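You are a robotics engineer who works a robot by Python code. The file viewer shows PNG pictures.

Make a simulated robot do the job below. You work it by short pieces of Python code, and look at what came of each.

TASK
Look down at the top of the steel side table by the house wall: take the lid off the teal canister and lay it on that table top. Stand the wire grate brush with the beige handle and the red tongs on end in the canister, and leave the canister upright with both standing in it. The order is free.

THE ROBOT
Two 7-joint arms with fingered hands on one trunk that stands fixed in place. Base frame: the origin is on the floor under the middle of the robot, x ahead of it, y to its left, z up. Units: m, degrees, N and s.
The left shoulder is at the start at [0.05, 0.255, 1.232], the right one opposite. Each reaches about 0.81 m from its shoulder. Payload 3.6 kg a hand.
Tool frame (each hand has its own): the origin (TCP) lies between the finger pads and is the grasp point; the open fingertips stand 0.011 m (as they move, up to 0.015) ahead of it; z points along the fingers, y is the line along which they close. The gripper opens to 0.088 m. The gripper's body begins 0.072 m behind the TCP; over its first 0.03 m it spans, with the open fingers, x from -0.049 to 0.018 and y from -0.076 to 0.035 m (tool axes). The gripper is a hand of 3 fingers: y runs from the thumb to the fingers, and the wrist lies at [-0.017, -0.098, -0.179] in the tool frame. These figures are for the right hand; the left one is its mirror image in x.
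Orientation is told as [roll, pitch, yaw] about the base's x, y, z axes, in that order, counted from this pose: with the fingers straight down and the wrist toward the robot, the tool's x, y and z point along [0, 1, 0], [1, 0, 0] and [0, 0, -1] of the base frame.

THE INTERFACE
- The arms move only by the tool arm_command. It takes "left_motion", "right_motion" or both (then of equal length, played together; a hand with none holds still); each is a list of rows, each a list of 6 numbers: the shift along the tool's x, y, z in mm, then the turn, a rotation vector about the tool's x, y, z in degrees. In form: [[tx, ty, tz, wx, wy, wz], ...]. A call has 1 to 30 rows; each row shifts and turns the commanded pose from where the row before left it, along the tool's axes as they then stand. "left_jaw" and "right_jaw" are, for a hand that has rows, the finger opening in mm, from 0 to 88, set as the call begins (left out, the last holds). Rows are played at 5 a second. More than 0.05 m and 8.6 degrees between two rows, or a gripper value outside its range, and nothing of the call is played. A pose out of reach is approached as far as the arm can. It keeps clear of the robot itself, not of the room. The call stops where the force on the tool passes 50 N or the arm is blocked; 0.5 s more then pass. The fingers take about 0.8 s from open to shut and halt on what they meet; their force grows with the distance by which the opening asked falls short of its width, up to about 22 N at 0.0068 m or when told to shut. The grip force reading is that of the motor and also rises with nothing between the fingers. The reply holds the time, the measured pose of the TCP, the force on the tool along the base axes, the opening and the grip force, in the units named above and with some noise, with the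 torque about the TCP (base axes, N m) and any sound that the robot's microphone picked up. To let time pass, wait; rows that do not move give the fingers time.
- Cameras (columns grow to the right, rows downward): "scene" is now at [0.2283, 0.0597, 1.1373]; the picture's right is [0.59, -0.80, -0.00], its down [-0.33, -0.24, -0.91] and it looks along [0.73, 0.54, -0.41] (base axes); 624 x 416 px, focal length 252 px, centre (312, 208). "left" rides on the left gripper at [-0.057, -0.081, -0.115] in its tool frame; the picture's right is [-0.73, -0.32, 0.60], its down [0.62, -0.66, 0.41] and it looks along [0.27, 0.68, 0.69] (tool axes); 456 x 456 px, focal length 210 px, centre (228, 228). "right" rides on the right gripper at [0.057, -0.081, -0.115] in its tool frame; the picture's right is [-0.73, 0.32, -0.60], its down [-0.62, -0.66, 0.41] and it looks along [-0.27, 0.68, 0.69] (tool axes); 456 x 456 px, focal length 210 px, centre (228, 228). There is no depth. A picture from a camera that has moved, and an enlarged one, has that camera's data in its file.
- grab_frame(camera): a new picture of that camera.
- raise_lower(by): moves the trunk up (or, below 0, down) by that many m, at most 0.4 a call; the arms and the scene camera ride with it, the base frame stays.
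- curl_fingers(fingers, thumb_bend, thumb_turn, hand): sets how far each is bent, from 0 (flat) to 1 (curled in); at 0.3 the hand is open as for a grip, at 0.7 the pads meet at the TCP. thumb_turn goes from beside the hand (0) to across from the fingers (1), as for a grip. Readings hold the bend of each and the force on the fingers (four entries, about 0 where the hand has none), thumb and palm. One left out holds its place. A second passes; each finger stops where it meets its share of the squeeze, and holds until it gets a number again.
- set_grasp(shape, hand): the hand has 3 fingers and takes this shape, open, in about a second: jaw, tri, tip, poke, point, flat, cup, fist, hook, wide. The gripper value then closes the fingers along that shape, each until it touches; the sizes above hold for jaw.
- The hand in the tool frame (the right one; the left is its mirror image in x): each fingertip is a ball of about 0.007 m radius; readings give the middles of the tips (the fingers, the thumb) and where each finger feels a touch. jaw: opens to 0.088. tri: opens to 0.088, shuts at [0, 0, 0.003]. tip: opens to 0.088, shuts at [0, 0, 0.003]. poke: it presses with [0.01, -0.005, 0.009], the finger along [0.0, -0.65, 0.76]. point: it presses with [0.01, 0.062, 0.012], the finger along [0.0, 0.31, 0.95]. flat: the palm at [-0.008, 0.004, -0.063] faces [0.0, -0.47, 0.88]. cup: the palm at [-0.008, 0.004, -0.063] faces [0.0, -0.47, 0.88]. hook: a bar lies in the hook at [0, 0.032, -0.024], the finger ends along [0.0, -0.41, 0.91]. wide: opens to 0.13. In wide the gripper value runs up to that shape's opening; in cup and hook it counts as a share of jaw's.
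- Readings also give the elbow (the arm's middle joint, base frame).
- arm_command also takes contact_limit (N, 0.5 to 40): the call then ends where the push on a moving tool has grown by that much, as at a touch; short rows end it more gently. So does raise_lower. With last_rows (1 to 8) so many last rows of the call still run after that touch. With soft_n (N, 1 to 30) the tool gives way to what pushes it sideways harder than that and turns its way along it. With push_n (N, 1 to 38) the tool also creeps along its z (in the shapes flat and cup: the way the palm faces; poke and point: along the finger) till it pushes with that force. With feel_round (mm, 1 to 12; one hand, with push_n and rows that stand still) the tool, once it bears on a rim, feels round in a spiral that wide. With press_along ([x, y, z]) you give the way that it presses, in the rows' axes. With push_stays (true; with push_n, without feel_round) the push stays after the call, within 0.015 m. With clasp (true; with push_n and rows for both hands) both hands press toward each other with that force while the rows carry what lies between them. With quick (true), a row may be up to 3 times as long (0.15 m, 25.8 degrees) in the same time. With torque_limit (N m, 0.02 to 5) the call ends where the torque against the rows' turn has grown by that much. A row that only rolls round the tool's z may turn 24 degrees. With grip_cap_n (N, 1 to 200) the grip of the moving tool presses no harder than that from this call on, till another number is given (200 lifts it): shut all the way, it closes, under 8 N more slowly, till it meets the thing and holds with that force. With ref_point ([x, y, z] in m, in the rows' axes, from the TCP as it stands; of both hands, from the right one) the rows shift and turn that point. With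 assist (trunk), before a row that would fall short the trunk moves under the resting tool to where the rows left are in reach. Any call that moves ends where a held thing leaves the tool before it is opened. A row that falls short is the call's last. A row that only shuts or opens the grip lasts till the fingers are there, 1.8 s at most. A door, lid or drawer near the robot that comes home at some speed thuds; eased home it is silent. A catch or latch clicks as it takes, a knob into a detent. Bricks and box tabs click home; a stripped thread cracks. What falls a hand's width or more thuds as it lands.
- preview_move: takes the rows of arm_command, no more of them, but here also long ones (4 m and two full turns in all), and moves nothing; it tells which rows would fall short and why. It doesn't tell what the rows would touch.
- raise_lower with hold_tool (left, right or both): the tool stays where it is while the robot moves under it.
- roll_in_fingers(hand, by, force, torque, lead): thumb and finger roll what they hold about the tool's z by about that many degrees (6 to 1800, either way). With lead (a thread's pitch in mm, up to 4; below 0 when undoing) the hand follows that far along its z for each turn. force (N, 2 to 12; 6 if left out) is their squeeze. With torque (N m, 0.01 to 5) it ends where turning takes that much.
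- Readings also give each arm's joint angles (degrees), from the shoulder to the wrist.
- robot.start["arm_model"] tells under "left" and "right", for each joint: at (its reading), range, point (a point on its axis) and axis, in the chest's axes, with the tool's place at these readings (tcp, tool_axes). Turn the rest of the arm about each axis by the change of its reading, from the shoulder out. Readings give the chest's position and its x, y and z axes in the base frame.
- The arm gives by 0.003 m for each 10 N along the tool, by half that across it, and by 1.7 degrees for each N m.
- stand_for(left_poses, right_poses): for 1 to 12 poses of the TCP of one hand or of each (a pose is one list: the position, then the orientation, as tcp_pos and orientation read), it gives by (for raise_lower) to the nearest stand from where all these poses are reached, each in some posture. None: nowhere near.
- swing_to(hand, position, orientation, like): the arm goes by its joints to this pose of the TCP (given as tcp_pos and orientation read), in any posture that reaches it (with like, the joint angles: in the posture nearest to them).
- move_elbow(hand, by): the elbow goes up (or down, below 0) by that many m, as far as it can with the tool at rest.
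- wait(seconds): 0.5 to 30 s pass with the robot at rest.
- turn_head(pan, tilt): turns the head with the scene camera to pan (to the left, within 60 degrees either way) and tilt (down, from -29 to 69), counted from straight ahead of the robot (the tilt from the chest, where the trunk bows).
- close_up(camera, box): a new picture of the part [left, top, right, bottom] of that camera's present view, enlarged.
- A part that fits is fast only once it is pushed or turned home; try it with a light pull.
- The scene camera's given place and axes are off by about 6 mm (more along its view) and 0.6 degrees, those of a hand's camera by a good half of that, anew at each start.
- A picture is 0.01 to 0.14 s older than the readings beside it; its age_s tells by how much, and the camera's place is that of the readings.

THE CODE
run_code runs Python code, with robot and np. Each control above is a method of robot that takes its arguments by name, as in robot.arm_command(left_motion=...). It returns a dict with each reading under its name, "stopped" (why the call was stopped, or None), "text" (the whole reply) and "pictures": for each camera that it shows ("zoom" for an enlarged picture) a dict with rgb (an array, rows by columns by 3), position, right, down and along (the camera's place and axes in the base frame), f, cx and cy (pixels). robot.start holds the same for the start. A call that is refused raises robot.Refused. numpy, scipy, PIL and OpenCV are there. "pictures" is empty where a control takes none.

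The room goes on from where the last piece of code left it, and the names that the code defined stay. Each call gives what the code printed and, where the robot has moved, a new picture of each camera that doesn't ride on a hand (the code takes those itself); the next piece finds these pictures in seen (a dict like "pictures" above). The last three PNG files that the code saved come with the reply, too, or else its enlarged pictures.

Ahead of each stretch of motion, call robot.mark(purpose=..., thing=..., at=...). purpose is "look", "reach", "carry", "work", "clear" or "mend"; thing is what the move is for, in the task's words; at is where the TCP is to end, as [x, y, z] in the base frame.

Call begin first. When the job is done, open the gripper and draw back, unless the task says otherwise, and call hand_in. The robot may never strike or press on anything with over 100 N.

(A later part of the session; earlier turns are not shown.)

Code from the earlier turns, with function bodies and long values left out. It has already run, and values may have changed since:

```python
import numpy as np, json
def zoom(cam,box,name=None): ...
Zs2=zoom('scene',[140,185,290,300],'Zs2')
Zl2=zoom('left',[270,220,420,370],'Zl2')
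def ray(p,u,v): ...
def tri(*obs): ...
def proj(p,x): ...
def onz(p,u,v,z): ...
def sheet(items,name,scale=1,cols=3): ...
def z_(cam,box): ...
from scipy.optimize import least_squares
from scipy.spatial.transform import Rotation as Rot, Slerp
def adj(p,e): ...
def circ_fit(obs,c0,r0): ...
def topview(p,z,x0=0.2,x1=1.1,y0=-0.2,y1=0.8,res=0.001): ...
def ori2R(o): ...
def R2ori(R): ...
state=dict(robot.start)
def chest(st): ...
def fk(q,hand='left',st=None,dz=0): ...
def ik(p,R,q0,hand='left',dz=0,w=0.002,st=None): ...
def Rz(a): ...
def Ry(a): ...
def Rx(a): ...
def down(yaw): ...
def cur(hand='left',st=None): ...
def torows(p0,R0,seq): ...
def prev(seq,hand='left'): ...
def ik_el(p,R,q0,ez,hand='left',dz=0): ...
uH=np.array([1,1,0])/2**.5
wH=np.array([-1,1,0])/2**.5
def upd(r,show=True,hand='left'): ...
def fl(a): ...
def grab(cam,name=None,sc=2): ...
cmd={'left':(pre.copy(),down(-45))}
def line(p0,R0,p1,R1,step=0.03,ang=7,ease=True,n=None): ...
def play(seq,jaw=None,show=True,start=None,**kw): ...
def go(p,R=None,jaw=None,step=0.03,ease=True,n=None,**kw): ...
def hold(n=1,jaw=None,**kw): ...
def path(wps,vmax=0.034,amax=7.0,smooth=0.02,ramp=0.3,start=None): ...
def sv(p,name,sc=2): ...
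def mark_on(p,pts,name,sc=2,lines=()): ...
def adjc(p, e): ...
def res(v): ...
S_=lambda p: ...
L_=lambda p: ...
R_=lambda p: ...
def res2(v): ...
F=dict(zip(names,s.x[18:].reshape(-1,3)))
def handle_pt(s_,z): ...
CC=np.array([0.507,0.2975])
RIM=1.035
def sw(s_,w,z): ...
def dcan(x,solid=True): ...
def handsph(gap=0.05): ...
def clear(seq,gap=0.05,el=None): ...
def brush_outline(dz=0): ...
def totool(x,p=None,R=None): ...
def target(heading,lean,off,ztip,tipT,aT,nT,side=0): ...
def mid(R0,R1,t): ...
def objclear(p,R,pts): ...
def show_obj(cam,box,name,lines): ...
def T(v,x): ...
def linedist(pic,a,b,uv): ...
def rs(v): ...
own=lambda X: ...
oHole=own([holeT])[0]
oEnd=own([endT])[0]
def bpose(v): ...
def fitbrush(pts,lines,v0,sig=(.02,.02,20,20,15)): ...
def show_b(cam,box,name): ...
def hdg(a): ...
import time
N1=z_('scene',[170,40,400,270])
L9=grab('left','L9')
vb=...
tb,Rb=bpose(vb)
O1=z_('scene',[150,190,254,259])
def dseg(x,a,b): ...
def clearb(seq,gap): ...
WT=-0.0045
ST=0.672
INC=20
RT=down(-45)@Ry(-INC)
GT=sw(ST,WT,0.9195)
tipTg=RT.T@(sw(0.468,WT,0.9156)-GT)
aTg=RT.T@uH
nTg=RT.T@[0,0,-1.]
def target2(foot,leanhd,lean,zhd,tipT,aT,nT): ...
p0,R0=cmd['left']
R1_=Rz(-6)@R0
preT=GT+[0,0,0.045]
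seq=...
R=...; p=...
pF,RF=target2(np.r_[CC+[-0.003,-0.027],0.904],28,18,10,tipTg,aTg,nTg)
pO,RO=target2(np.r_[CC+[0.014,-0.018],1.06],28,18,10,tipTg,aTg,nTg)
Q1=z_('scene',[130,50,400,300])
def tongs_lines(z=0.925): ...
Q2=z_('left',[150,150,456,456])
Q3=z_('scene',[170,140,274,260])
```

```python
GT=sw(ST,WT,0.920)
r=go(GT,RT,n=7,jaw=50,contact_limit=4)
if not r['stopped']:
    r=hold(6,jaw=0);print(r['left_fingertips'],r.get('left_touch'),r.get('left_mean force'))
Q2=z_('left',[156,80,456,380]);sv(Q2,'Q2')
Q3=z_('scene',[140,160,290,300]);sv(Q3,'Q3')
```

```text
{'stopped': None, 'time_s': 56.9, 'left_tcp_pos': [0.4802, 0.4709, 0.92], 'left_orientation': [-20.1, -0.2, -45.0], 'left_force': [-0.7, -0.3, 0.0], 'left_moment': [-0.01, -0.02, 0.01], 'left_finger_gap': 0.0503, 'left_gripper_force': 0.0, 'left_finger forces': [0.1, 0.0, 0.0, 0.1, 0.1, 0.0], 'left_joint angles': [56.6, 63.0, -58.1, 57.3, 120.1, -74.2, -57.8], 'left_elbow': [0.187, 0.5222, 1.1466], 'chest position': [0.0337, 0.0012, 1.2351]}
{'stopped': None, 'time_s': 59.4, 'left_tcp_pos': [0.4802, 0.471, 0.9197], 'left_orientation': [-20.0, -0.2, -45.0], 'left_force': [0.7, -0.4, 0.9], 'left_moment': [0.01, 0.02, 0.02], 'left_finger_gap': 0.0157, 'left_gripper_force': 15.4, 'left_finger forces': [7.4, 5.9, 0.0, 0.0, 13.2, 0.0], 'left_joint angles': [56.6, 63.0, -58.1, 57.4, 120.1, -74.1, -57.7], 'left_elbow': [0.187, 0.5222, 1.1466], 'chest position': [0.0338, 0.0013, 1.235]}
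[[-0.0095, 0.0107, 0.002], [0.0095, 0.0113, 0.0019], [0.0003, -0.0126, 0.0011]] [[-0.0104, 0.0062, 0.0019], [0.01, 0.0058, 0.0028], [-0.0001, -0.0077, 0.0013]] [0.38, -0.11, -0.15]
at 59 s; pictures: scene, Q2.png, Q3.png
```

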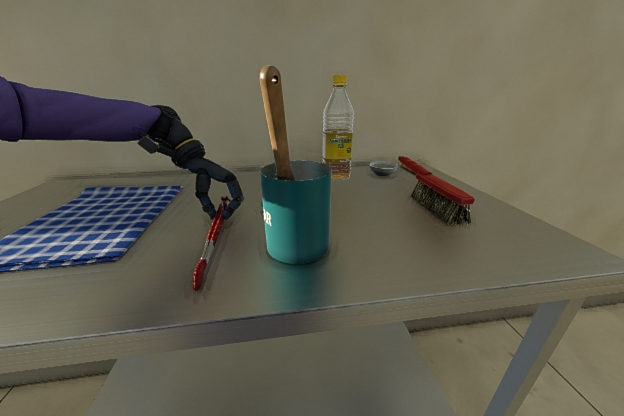

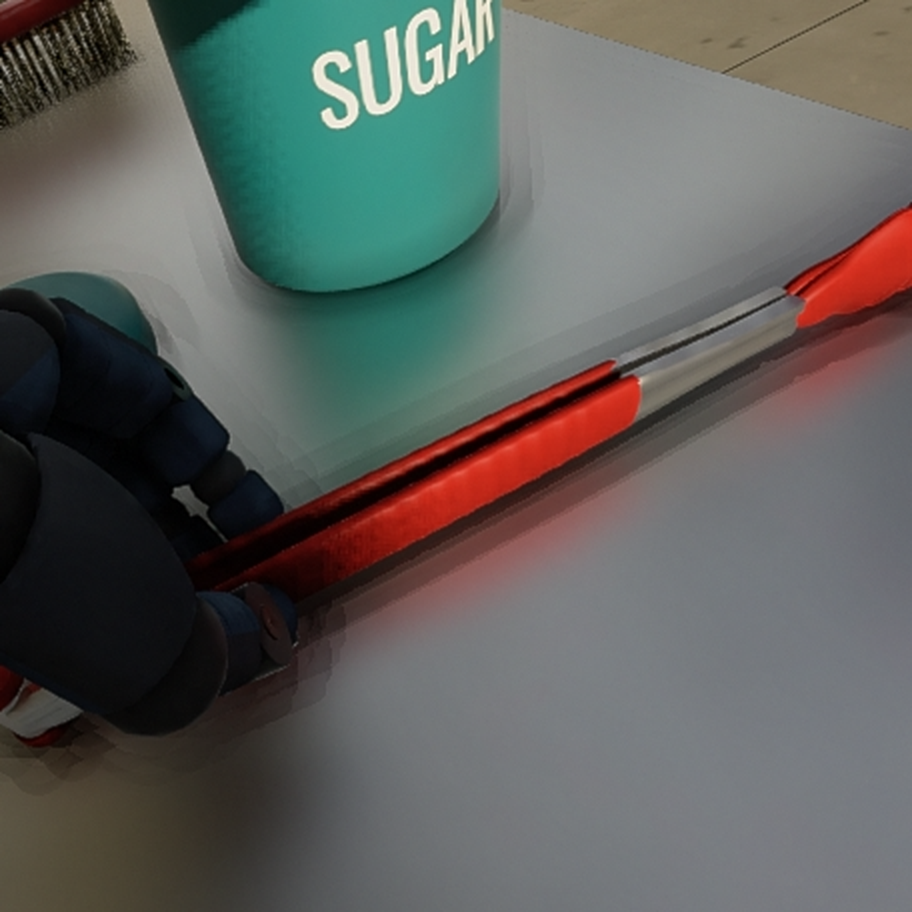

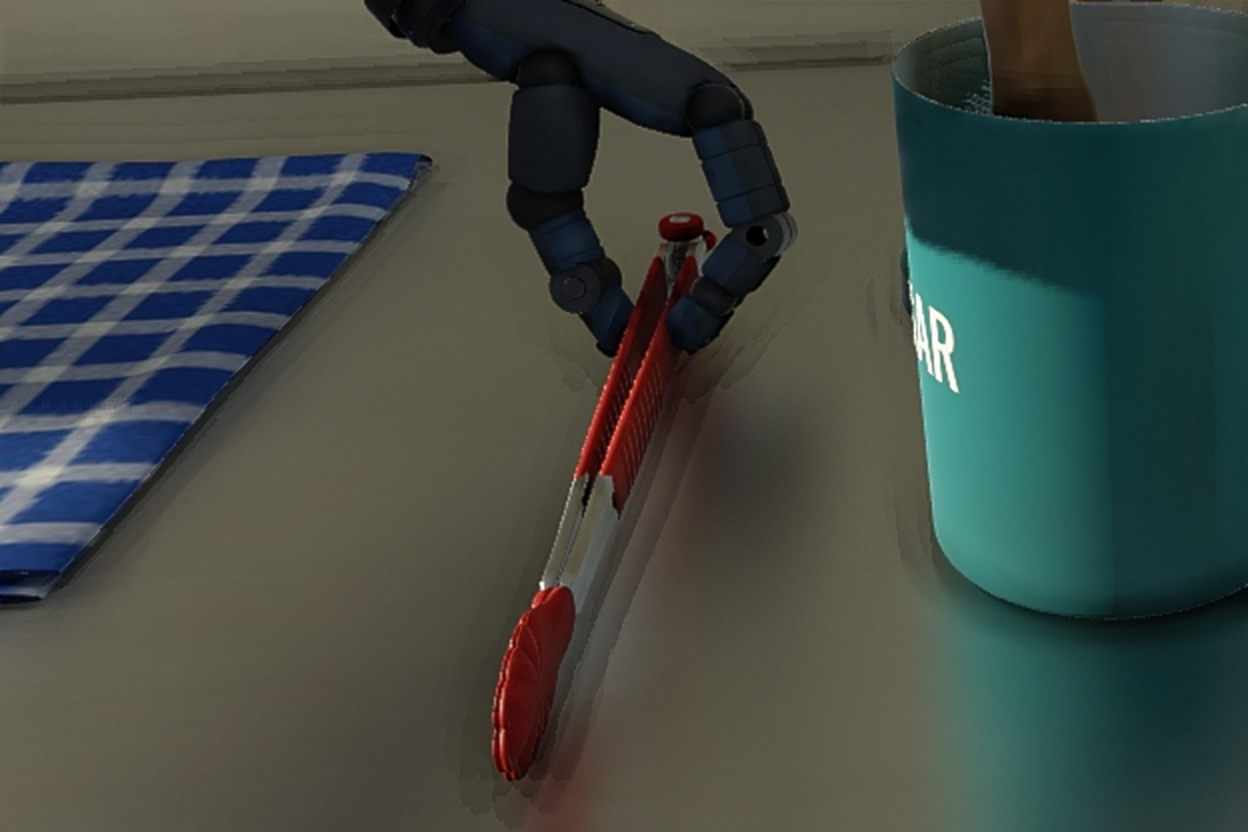

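```python
pg2,Rg2=cur()
tt=lambda s_,w,z:Rg2.T@(sw(s_,w,z)-pg2)
ZC=0.916
prof=[(0.468,0),(0.472,.009),(0.485,.0145),(0.5,.0145),(0.526,.007),(0.569,.009),(0.72,.009),(0.724,.0155),(0.736,.0155),(0.738,0)]
tgO=[tt(s_,WT,ZC+h) for s_,h in prof]+[tt(s_,WT,ZC-h) for s_,h in prof[::-1]]
tipTg=tt(0.468,WT,ZC);pivTg=tt(0.730,WT,ZC);aTg=Rg2.T@uH;nTg=Rg2.T@[0,0,-1.]
pF,RF=target2(np.r_[CC+[-0.003,-0.027],0.904],28,18,8,tipTg,aTg,nTg)
robot.mark(purpose='carry',thing='red tongs',at=fl(pF))
upT=GT+[0,0,0.07]
r=go(upT,RT,step=0.018);print(r['left_fingertips'],r.get('left_touch'))
Q2=show_obj('left',[156,80,456,380],'Q2',[tgO]);Q3=show_obj('scene',[130,120,290,300],'Q3',[tgO])
```

```text
{'stopped': None, 'time_s': 61.0, 'left_tcp_pos': [0.4788, 0.471, 0.991], 'left_orientation': [-19.8, -0.2, -45.0], 'left_force': [-0.8, -0.4, -0.8], 'left_moment': [0.06, -0.06, -0.01], 'left_finger_gap': 0.0081, 'left_gripper_force': 22.1, 'left_finger forces': [9.5, 10.3, 0.0, 0.0, 19.8, 0.1], 'left_joint angles': [64.0, 68.0, -59.2, 64.5, 120.0, -78.3, -50.0], 'left_elbow': [0.1791, 0.5329, 1.1724], 'chest position': [0.0339, 0.0013, 1.2346]}
[[-0.01, 0.0091, 0.0027], [0.0096, 0.0091, 0.0029], [0.0009, -0.0139, 0.0025]] [[-0.0102, 0.0053, 0.0033], [0.0096, 0.0052, 0.0028], [0.0001, -0.0083, 0.002]]
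at 61 s; pictures: scene, Q2.png, Q3.png
```

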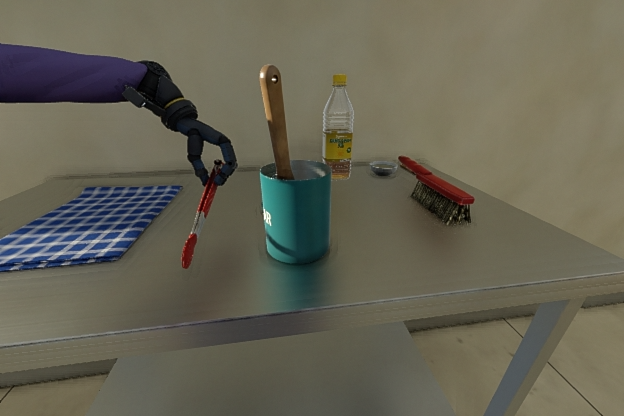

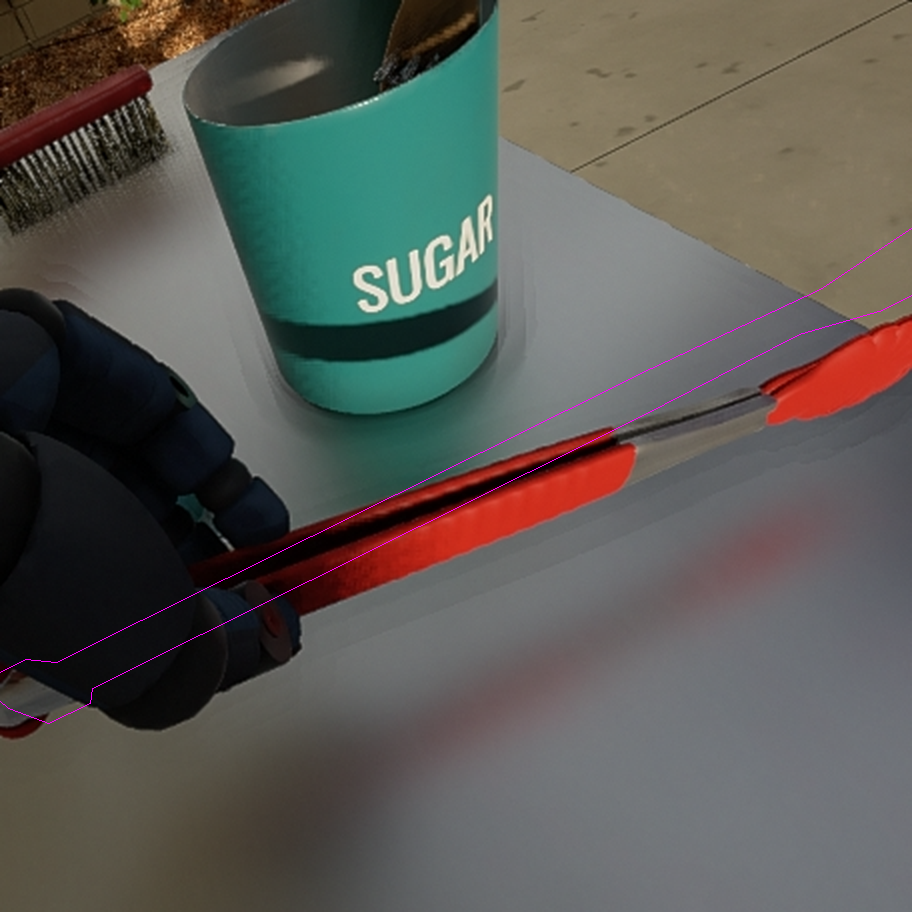

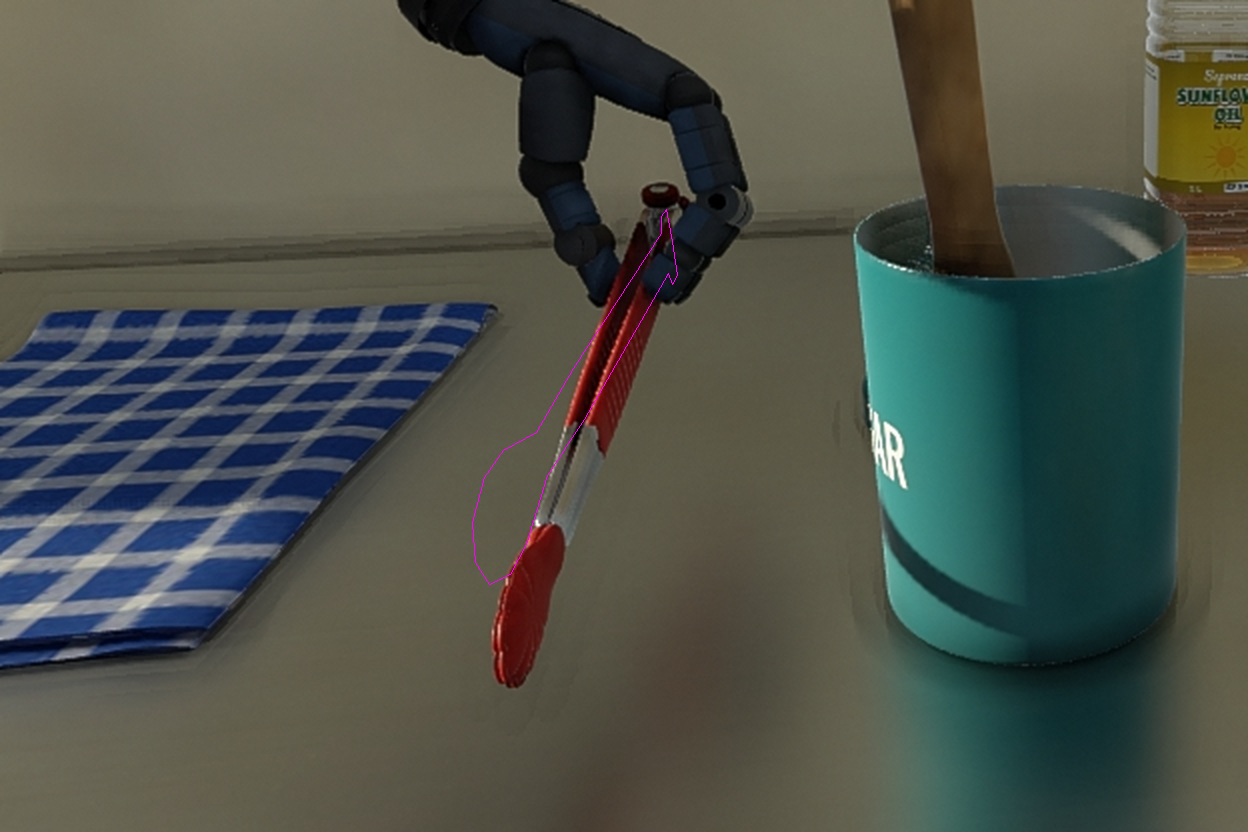

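```python
p,R=cur()
msT=tt(0.569,WT,ZC);meT=tt(0.526,WT,ZC);capT=tt(0.730,WT,0.932)
def fit_tongs(pts,lines,v0=np.zeros(6)):
    p,R=cur()
    def rs(v):
        W=lambda x:p+R@T(v,x);r=[]
        for pic,x,uv,s_ in pts:r+=list((proj(pic,W(x))-np.array(uv)/2)/s_)
        for pic,uv,s_ in lines:r.append(linedist(pic,W(tipTg),W(msT*0.3),np.array(uv)/2)/s_)
        return np.r_[r,(v[:3]-v0[:3])/[4,15,3],v[3:]/[2,1,2]]
    s=least_squares(rs,v0);print(np.round(s.x,2),np.round(s.fun,1));return s.x
vt=fit_tongs([(S_(Q3),tipTg,(512,678),2),(S_(Q3),capT,(660,188),1.5),(L_(Q2),msT,(622,458),3),(L_(Q2),meT,(766,405),3)],[(L_(Q2),(400,540),2)])
def tg_model(v):
    Rv=Rot.from_rotvec(np.radians(v[:3]))
    return T(v,tipTg),Rv.apply(aTg),Rv.apply(nTg),[T(v,x) for x in tgO]
tp,at_,nt,outl=tg_model(vt);print('sag',np.degrees(np.arcsin((R@at_)[2])),'tip',p+R@tp)
ZH=8
pF,RF=target2(np.r_[CC+[-0.003,-0.027],0.904],28,18,ZH,tp,at_,nt);pO,RO=target2(np.r_[CC+[0.016,-0.016],1.062],28,18,ZH,tp,at_,nt)
print(np.round(pF,3),np.round(R2ori(RF)),clearb([(pF,RF)],0.05))
seq=path([(np.array([0.485,0.475,1.07]),mid(RT,RO,0.12)),(np.array([0.55,0.46,1.245]),mid(RT,RO,0.72)),(np.array([0.58,0.38,1.265]),mid(RT,RO,0.95)),(pO,RO)],vmax=0.032,amax=6.5,smooth=0.022,ramp=0.22)
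a_,b_=tb+Rb[:,0]*0.12,tb+Rb[:,0]*0.262
dense=[tp+at_*l for l in np.linspace(0,0.26,27)]
for p_,R__ in seq: print(np.round(p_,3),np.round(R2ori(R__)),'tip',np.round(p_+R__@tp,3),'can %.3f'%objclear(p_,R__,outl)[0],'brush %.3f'%(min(dseg(p_+R__@x,a_,b_) for x in dense)-0.026),clearb([(p_,R__)],0.02)[:2])
print(len(seq),robot.preview_move(left_motion=torows(*cmd['left'],seq+[(pF,RF)]))['text'])
```

```text
[ 2.08 11.04 -0.6   1.57 -1.09  0.27] [-0.8  0.4 -0.6  0.9 -0.1  0.1 -0.8  0.3 -2.3  0.5  0.7 -0.2  0.8 -1.1
  0.1]
sag 11.23989999308857 tip [0.3353 0.3337 0.9468]
[0.555 0.297 1.099] [ 42.  -7. -84.] (0.0331, 'palm', 0)
[0.479 0.472 0.994] [-20.  -0. -45.] tip [0.335 0.335 0.949] can 0.094 brush 0.115 (0.138, 'fk')
[0.48  0.473 1.006] [-19.  -1. -46.] tip [0.335 0.338 0.958] can 0.095 brush 0.112 (0.139, 'fk')
[0.481 0.473 1.026] [-17.  -1. -47.] tip [0.337 0.341 0.972] can 0.096 brush 0.109 (0.1424, 'fk')
[0.484 0.474 1.054] [-14.  -3. -48.] tip [0.339 0.347 0.99 ] can 0.096 brush 0.107 (0.1474, 'fk')
[0.491 0.473 1.085] [-10.  -4. -51.] tip [0.346 0.354 1.006] can 0.094 brush 0.105 (0.1523, 'fk')
[0.501 0.471 1.112] [ -4.  -6. -54.] tip [0.358 0.362 1.017] can 0.091 brush 0.101 (0.1559, 'fk')
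[0.511 0.469 1.139] [  1.  -8. -58.] tip [0.373 0.37  1.026] can 0.086 brush 0.097 (0.16, 'fk')
[0.52  0.467 1.165] [  7.  -9. -61.] tip [0.39  0.378 1.037] can 0.080 brush 0.094 (0.1644, 'fk')
[0.53  0.465 1.191] [ 13.  -9. -65.] tip [0.408 0.386 1.048] can 0.075 brush 0.090 (0.1713, 'fk')
[0.54  0.462 1.217] [ 18. -10. -69.] tip [0.428 0.394 1.061] can 0.073 brush 0.089 (0.1807, 'fk')
[0.55  0.453 1.239] [ 24. -10. -72.] tip [0.45  0.396 1.071] can 0.068 brush 0.087 (0.1868, 'fk')
[0.561 0.429 1.252] [ 30.  -9. -76.] tip [0.476 0.383 1.073] can 0.053 brush 0.074 (0.1809, 'fk')
[0.571 0.401 1.259] [ 35.  -9. -80.] tip [0.499 0.363 1.073] can 0.040 brush 0.061 (0.1723, 'fk')
[0.577 0.37  1.262] [ 39.  -8. -82.] tip [0.516 0.338 1.071] can 0.036 brush 0.049 (0.1624, 'fk')
[0.577 0.343 1.261] [ 41.  -8. -83.] tip [0.521 0.314 1.067] can 0.032 brush 0.038 (0.1526, 'fk')
[0.576 0.323 1.259] [ 42.  -8. -84.] tip [0.522 0.296 1.064] can 0.029 brush 0.032 (0.1462, 'f2')
[0.575 0.311 1.258] [ 42.  -7. -84.] tip [0.523 0.285 1.063] can 0.028 brush 0.032 (0.1428, 'f2')
[0.574 0.308 1.257] [ 42.  -7. -84.] tip [0.523 0.282 1.062] can 0.027 brush 0.032 (0.1419, 'f2')
18 every row is in reach
left fingertips at the last pose, as now bent (base frame): [[0.552, 0.286, 1.093], [0.566, 0.289, 1.106], [0.556, 0.31, 1.097]]
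at 61 s; pictures: scene
```

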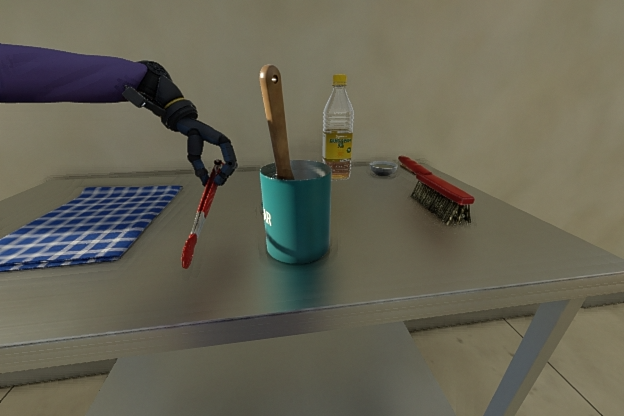

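```python
r=play(seq);print(r['left_fingertips'],r.get('left_touch'))
U1=show_obj('scene',[200,0,420,200],'U1',[outl]);U2=show_obj('right',[0,0,230,230],'U2',[outl]);U3=show_obj('left',[156,60,456,360],'U3',[outl])
```

```text
{'stopped': None, 'time_s': 65.1, 'left_tcp_pos': [0.5762, 0.3097, 1.2591], 'left_orientation': [42.7, -7.7, -84.1], 'left_force': [-0.2, -0.4, -0.6], 'left_moment': [-0.02, -0.06, 0.0], 'left_finger_gap': 0.0081, 'left_gripper_force': 22.2, 'left_finger forces': [9.2, 10.5, 0.0, 0.0, 19.9, 0.0], 'left_joint angles': [86.8, 58.7, -49.4, 92.2, 100.2, -65.6, -63.9], 'left_elbow': [0.2301, 0.5068, 1.2284], 'chest position': [0.0339, 0.001, 1.2353]}
[[-0.01, 0.0091, 0.0027], [0.0096, 0.0091, 0.0029], [0.0009, -0.0139, 0.0025]] [[-0.01, 0.0054, 0.0033], [0.0104, 0.0054, 0.003], [-0.0001, -0.0089, 0.0017]]
at 65 s; pictures: scene, U1.png, U2.png, U3.png
```

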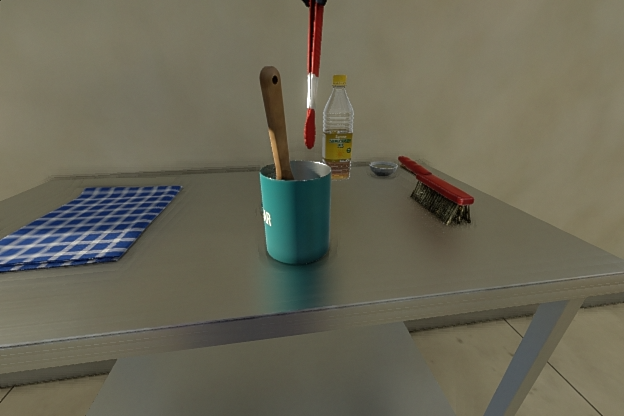

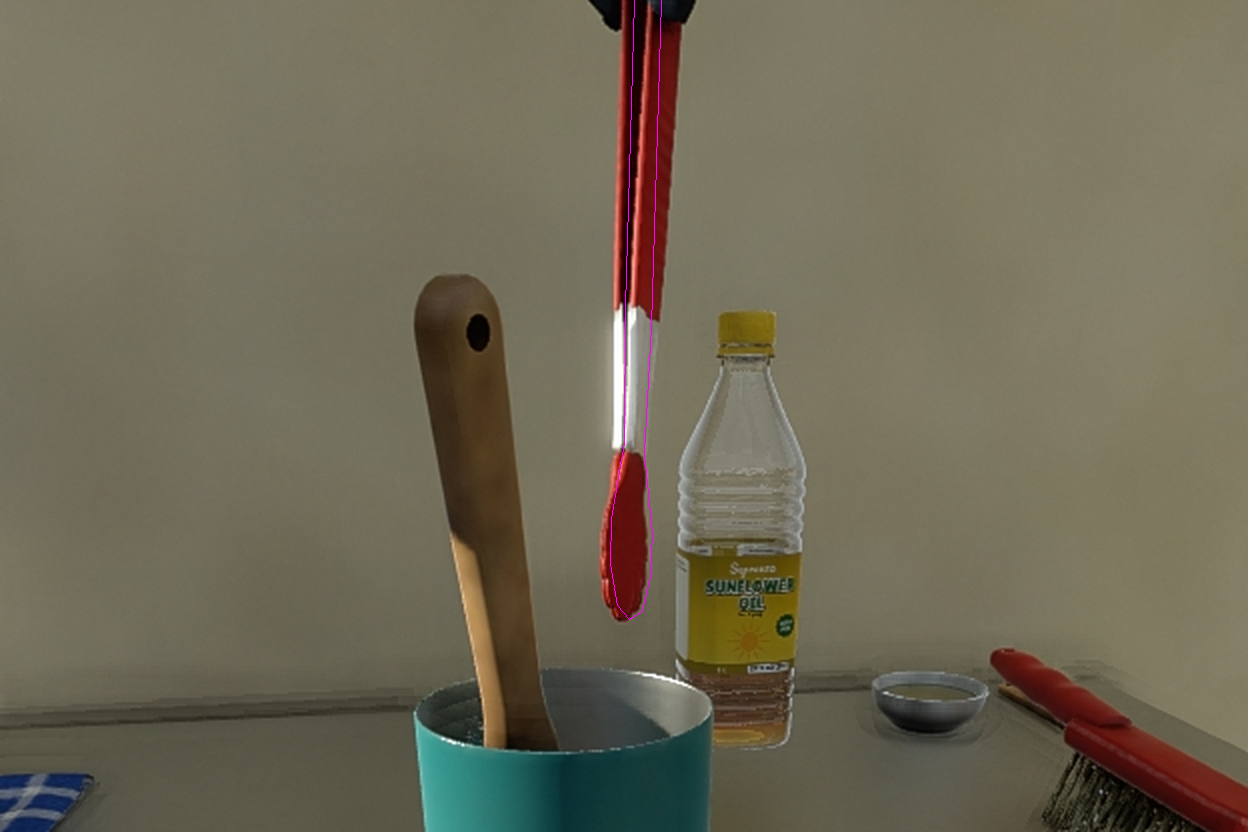

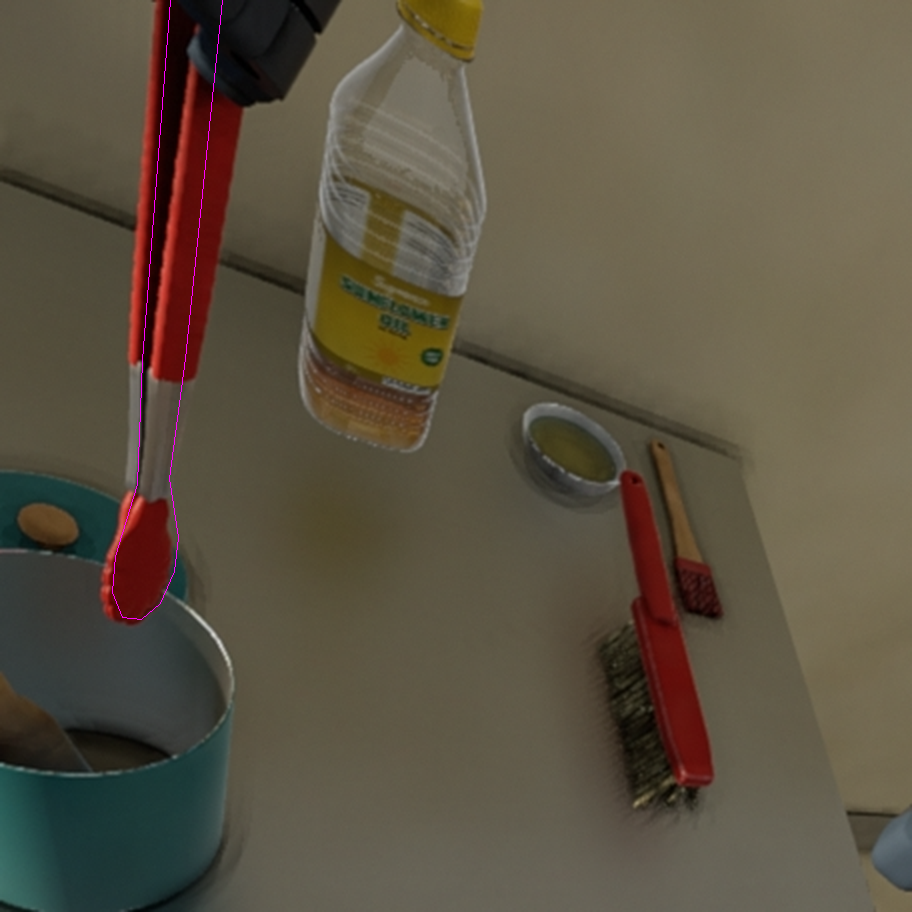

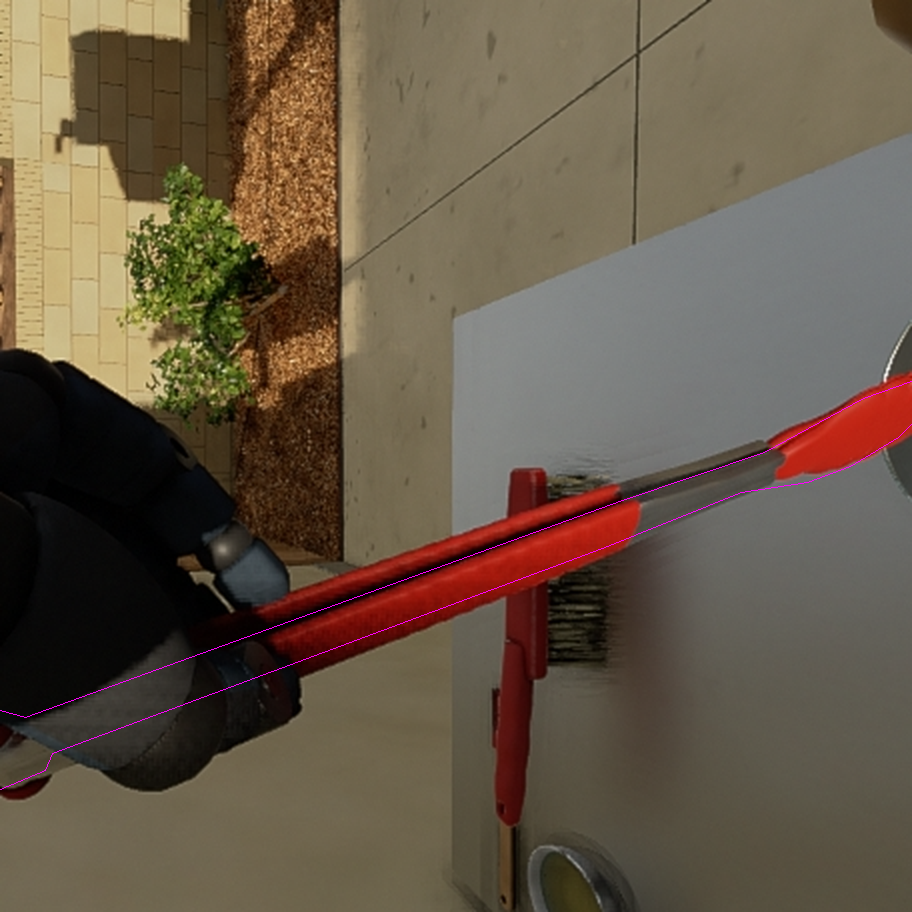

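```python
vt=fit_tongs([(S_(U1),tipTg,(620,620),1.5),(R_(U2),tipTg,(128,622),2),(L_(U3),msT,(626,514),3),(L_(U3),meT,(773,460),3)],[(L_(U3),(400,600),2),(S_(U1),(637,300),1),(S_(U1),(650,50),1.5),(R_(U2),(167,360),1.5)],v0=vt)
tp,at_,nt,outl=tg_model(vt);p,R=cur();print('tip rel',p+R@tp-np.r_[CC,0])
def dbrush(x):
    y=Rb.T@(x-tb)
    def box(lo,hi): 
        d=np.maximum(np.array(lo)-y,y-np.array(hi));return np.linalg.norm(np.maximum(d,0))+min(d.max(),0)
    return min(box([0,-.015,-.007],[.12,.015,.031]),box([.12,-.011,-.007],[.27,.011,.007]))
foot=CC+[-0.001,-0.026]
pA,RA=target2(np.r_[CC+[0.012,-0.021],0.985],28,18,ZH,tp,at_,nt);pB,RBi=target2(np.r_[foot+[0.001,0],0.917],28,18,ZH,tp,at_,nt);pC,RC=target2(np.r_[foot,0.896],28,18,ZH,tp,at_,nt)
seq=path([(pA,RA),(pB,RBi)],vmax=0.022,smooth=0.015)
dn=[outl[i]+(outl[i+1]-outl[i])*t for i in range(len(outl)-1) for t in np.linspace(0,1,8)]
for p_,R__ in seq+[(pB-[0,0,.013],RC)]:
    X=[p_+R__@x for x in dn];ins=[x for x in X if x[2]<RIM]
    print(np.round(p_,3),'wall %.4f'%(0.052-max([np.hypot(*(x[:2]-CC)) for x in ins] or [0])),'brush %.4f'%min(dbrush(x) for x in X),clearb([(p_,R__)],0.02)[:2])
t=robot.preview_move(left_motion=torows(*cmd['left'],seq+[(pC,RC)]))['text'];print(t)
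```

```text
[ 2.68  9.02 -0.34  1.37 -0.34  3.31] [ 0.2  1.2  0.   0.8 -1.   1.  -1.4  0.7 -1.6 -0.2 -0.2  2.1  0.2 -0.1
  0.1  0.7 -0.3  1.7]
tip rel [ 0.0141 -0.0146  1.0633]
[0.574 0.307 1.254] wall 0.0520 brush 0.0349 (0.1396, 'f2')
[0.573 0.307 1.243] wall 0.0520 brush 0.0324 (0.1321, 'fk')
[0.572 0.306 1.226] wall 0.0237 brush 0.0262 (0.1188, 'fk')
[0.57  0.305 1.205] wall 0.0151 brush 0.0210 (0.1024, 'fb')
[0.568 0.303 1.184] wall 0.0153 brush 0.0179 (0.0848, 'fb')
[0.565 0.302 1.165] wall 0.0151 brush 0.0155 (0.0692, 'fb')
[0.562 0.301 1.144] wall 0.0115 brush 0.0151 (0.0547, 'fb')
[0.559 0.299 1.127] wall 0.0125 brush 0.0156 (0.0441, 'palm')
[0.557 0.299 1.117] wall 0.0089 brush 0.0161 (0.0382, 'palm')
[0.556 0.298 1.114] wall 0.0094 brush 0.0162 (0.0365, 'palm')
[0.556 0.298 1.101] wall 0.0094 brush 0.0166 (0.0327, 'palm')
every row is in reach
left fingertips at the last pose, as now bent (base frame): [[0.552, 0.288, 1.087], [0.566, 0.291, 1.101], [0.556, 0.312, 1.091]]
at 65 s; pictures: scene
```

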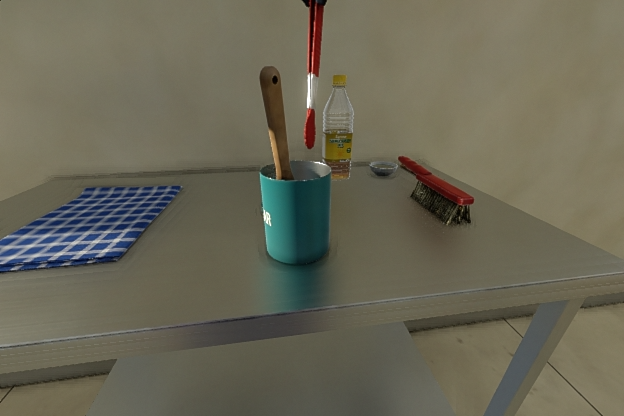

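```python
pC,RC=target2(np.r_[foot,0.898],28,18,ZH,tp,at_,nt)
r=play(seq)
if not r['stopped']:
    r=go(pC,RC,n=8,ease=False,contact_limit=2.0);print(r.get('left_touch'))
p,R=cur();print('tip rel',p+R@tp-np.r_[CC,0])
U1=show_obj('scene',[200,40,420,280],'U1',[outl]);U2=show_obj('right',[0,70,170,240],'U2',[outl]);U3=show_obj('left',[156,60,456,360],'U3',[outl])
```

```text
{'stopped': None, 'time_s': 67.6, 'left_tcp_pos': [0.558, 0.2979, 1.1151], 'left_orientation': [44.2, -8.1, -84.3], 'left_force': [0.1, -0.4, -1.0], 'left_moment': [0.03, -0.03, 0.0], 'left_finger_gap': 0.0081, 'left_gripper_force': 21.7, 'left_finger forces': [9.1, 10.7, 0.0, 0.1, 19.9, 0.0], 'left_joint angles': [65.5, 67.7, -52.6, 105.9, 96.5, -42.8, -67.8], 'left_elbow': [0.1798, 0.5315, 1.1825], 'chest position': [0.0334, 0.002, 1.2343]}
{'stopped': "stopped in row 7 (left hand): the force on the tool changed by as much as was asked; the commanded pose now lies on the row's line, as far along as the tool got", 'time_s': 69.5, 'left_tcp_pos': [0.5562, 0.2975, 1.1042], 'left_orientation': [44.2, -8.1, -84.3], 'left_force': [-0.2, -0.5, -0.8], 'left_moment': [0.03, -0.04, 0.02], 'left_finger_gap': 0.0081, 'left_gripper_force': 22.3, 'left_finger forces': [8.8, 11.1, 0.1, 0.1, 20.1, 0.0], 'left_joint angles': [63.8, 68.0, -52.7, 106.2, 96.3, -41.3, -68.6], 'left_elbow': [0.1779, 0.535, 1.1803], 'chest position': [0.0333, 0.0019, 1.2343]}
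[[-0.01, 0.0054, 0.0029], [0.0102, 0.0049, 0.0029], [0.0002, -0.0086, 0.0021]]
tip rel [-0.0007 -0.0277  0.9071]
at 69 s; pictures: scene, U1.png, U2.png, U3.png
```

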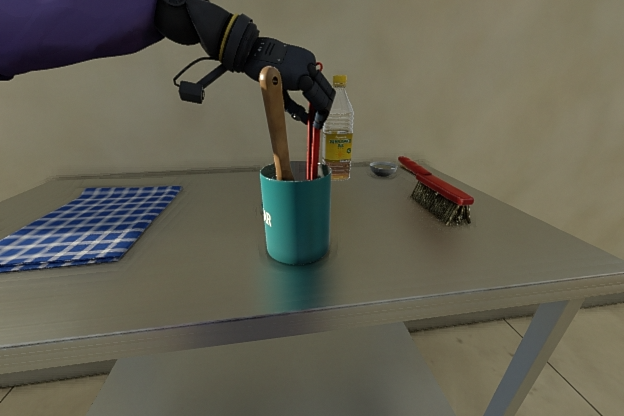

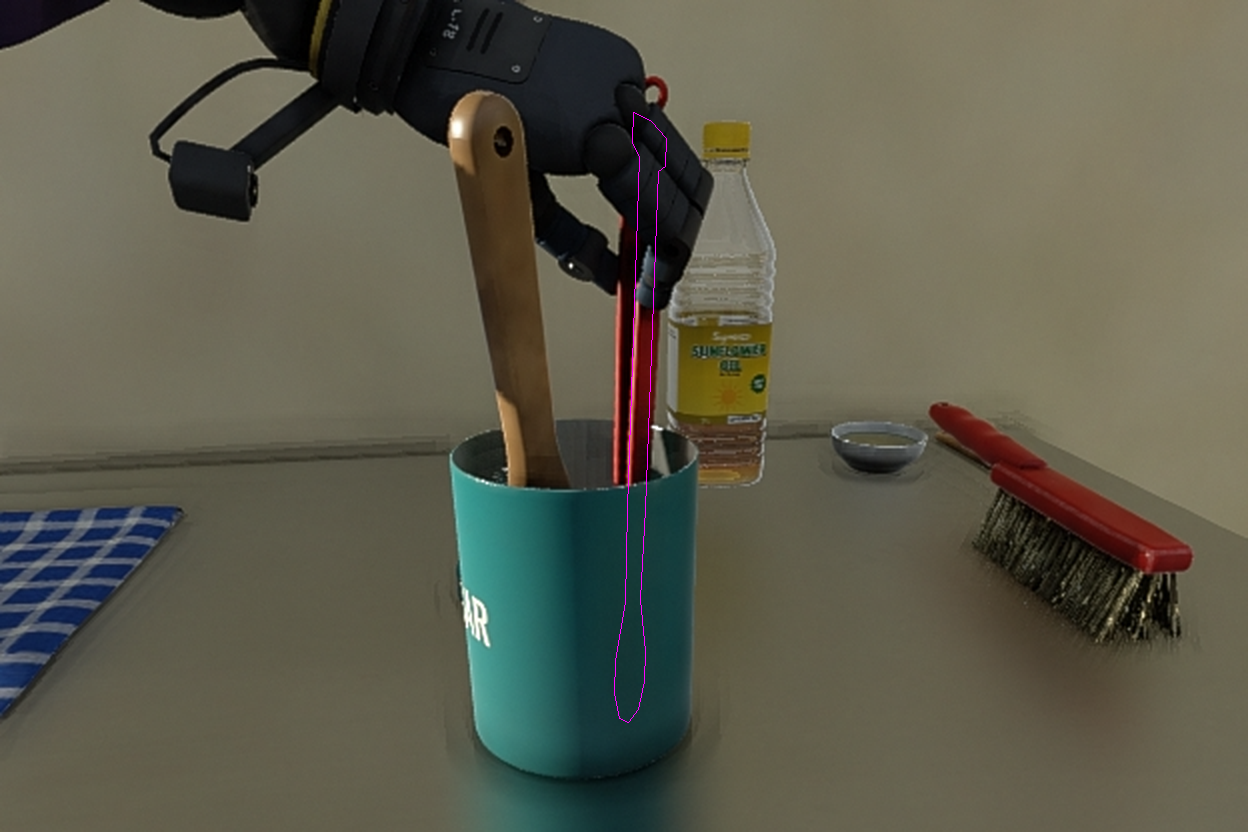

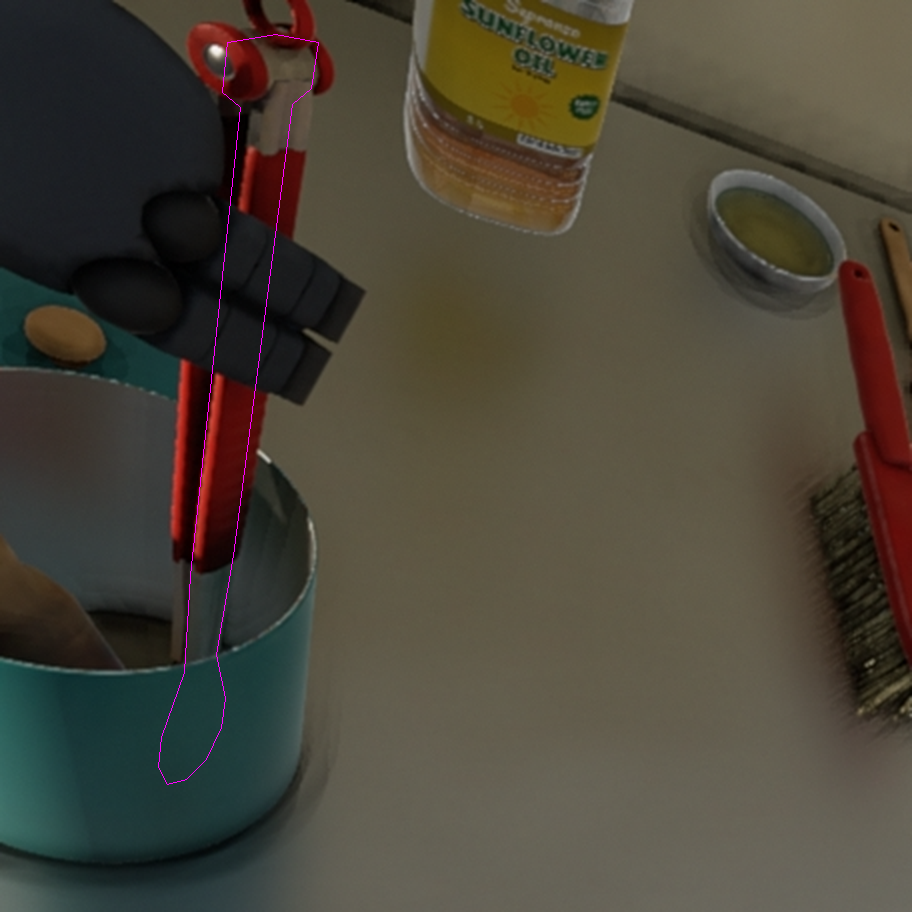

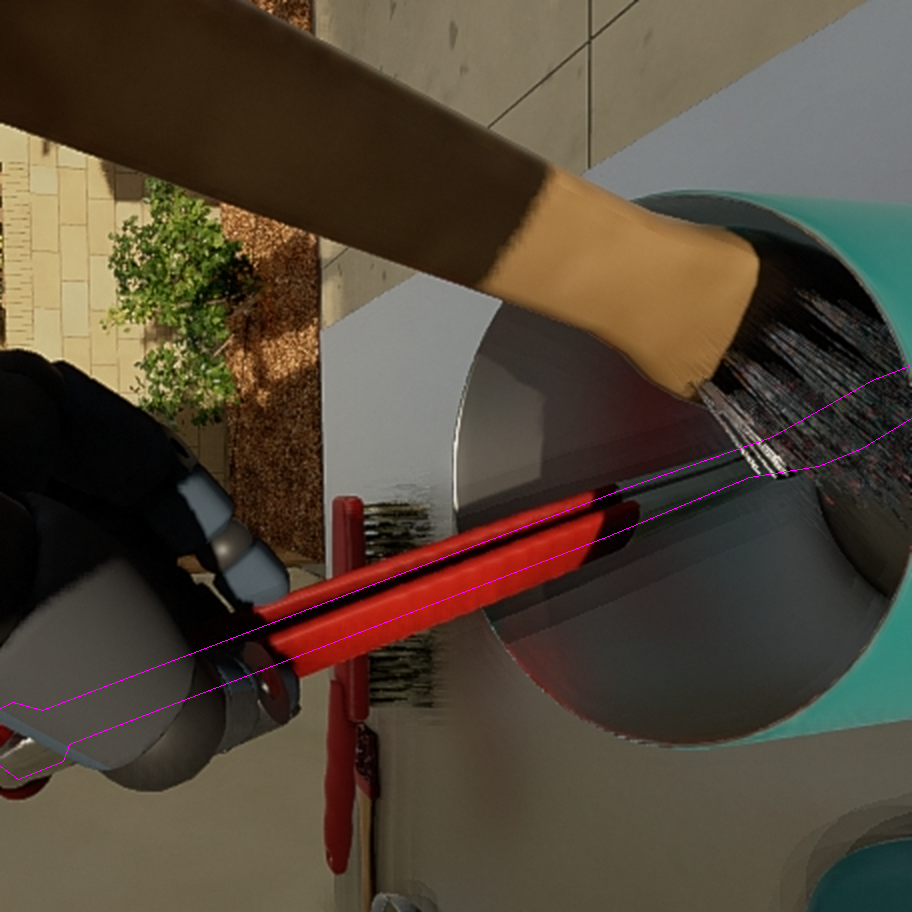

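```python
p,R=cmd['left']
robot.mark(purpose='clear',thing='red tongs',at=fl(p+[0,0.03,0.12]))
for j in (17,22,56):
    r=hold(1,jaw=j,show=False);print(j,r['time_s'],r['left_finger_gap'],r['left_finger forces'],r['left_force'])
time.sleep(1.5)
U1=z_('scene',[200,40,420,280]);sv(U1,'U1');U2=z_('right',[0,60,180,240]);sv(U2,'U2');U3=grab('left','U3')
```

```text
17 70.6 0.0179 [0.6, 0.0, 0.0, 0.1, 0.7, 0.0] [0.7, -0.1, 1.2]
22 71.5 0.0227 [0.1, 0.0, 0.1, 0.1, 0.0, 0.0] [0.2, 0.6, -0.6]
56 72.4 0.0535 [0.1, 0.0, 0.0, 0.0, 0.1, 0.0] [1.1, 0.1, -0.7]
at 72 s; pictures: scene, U1.png, U2.png, U3.png
```

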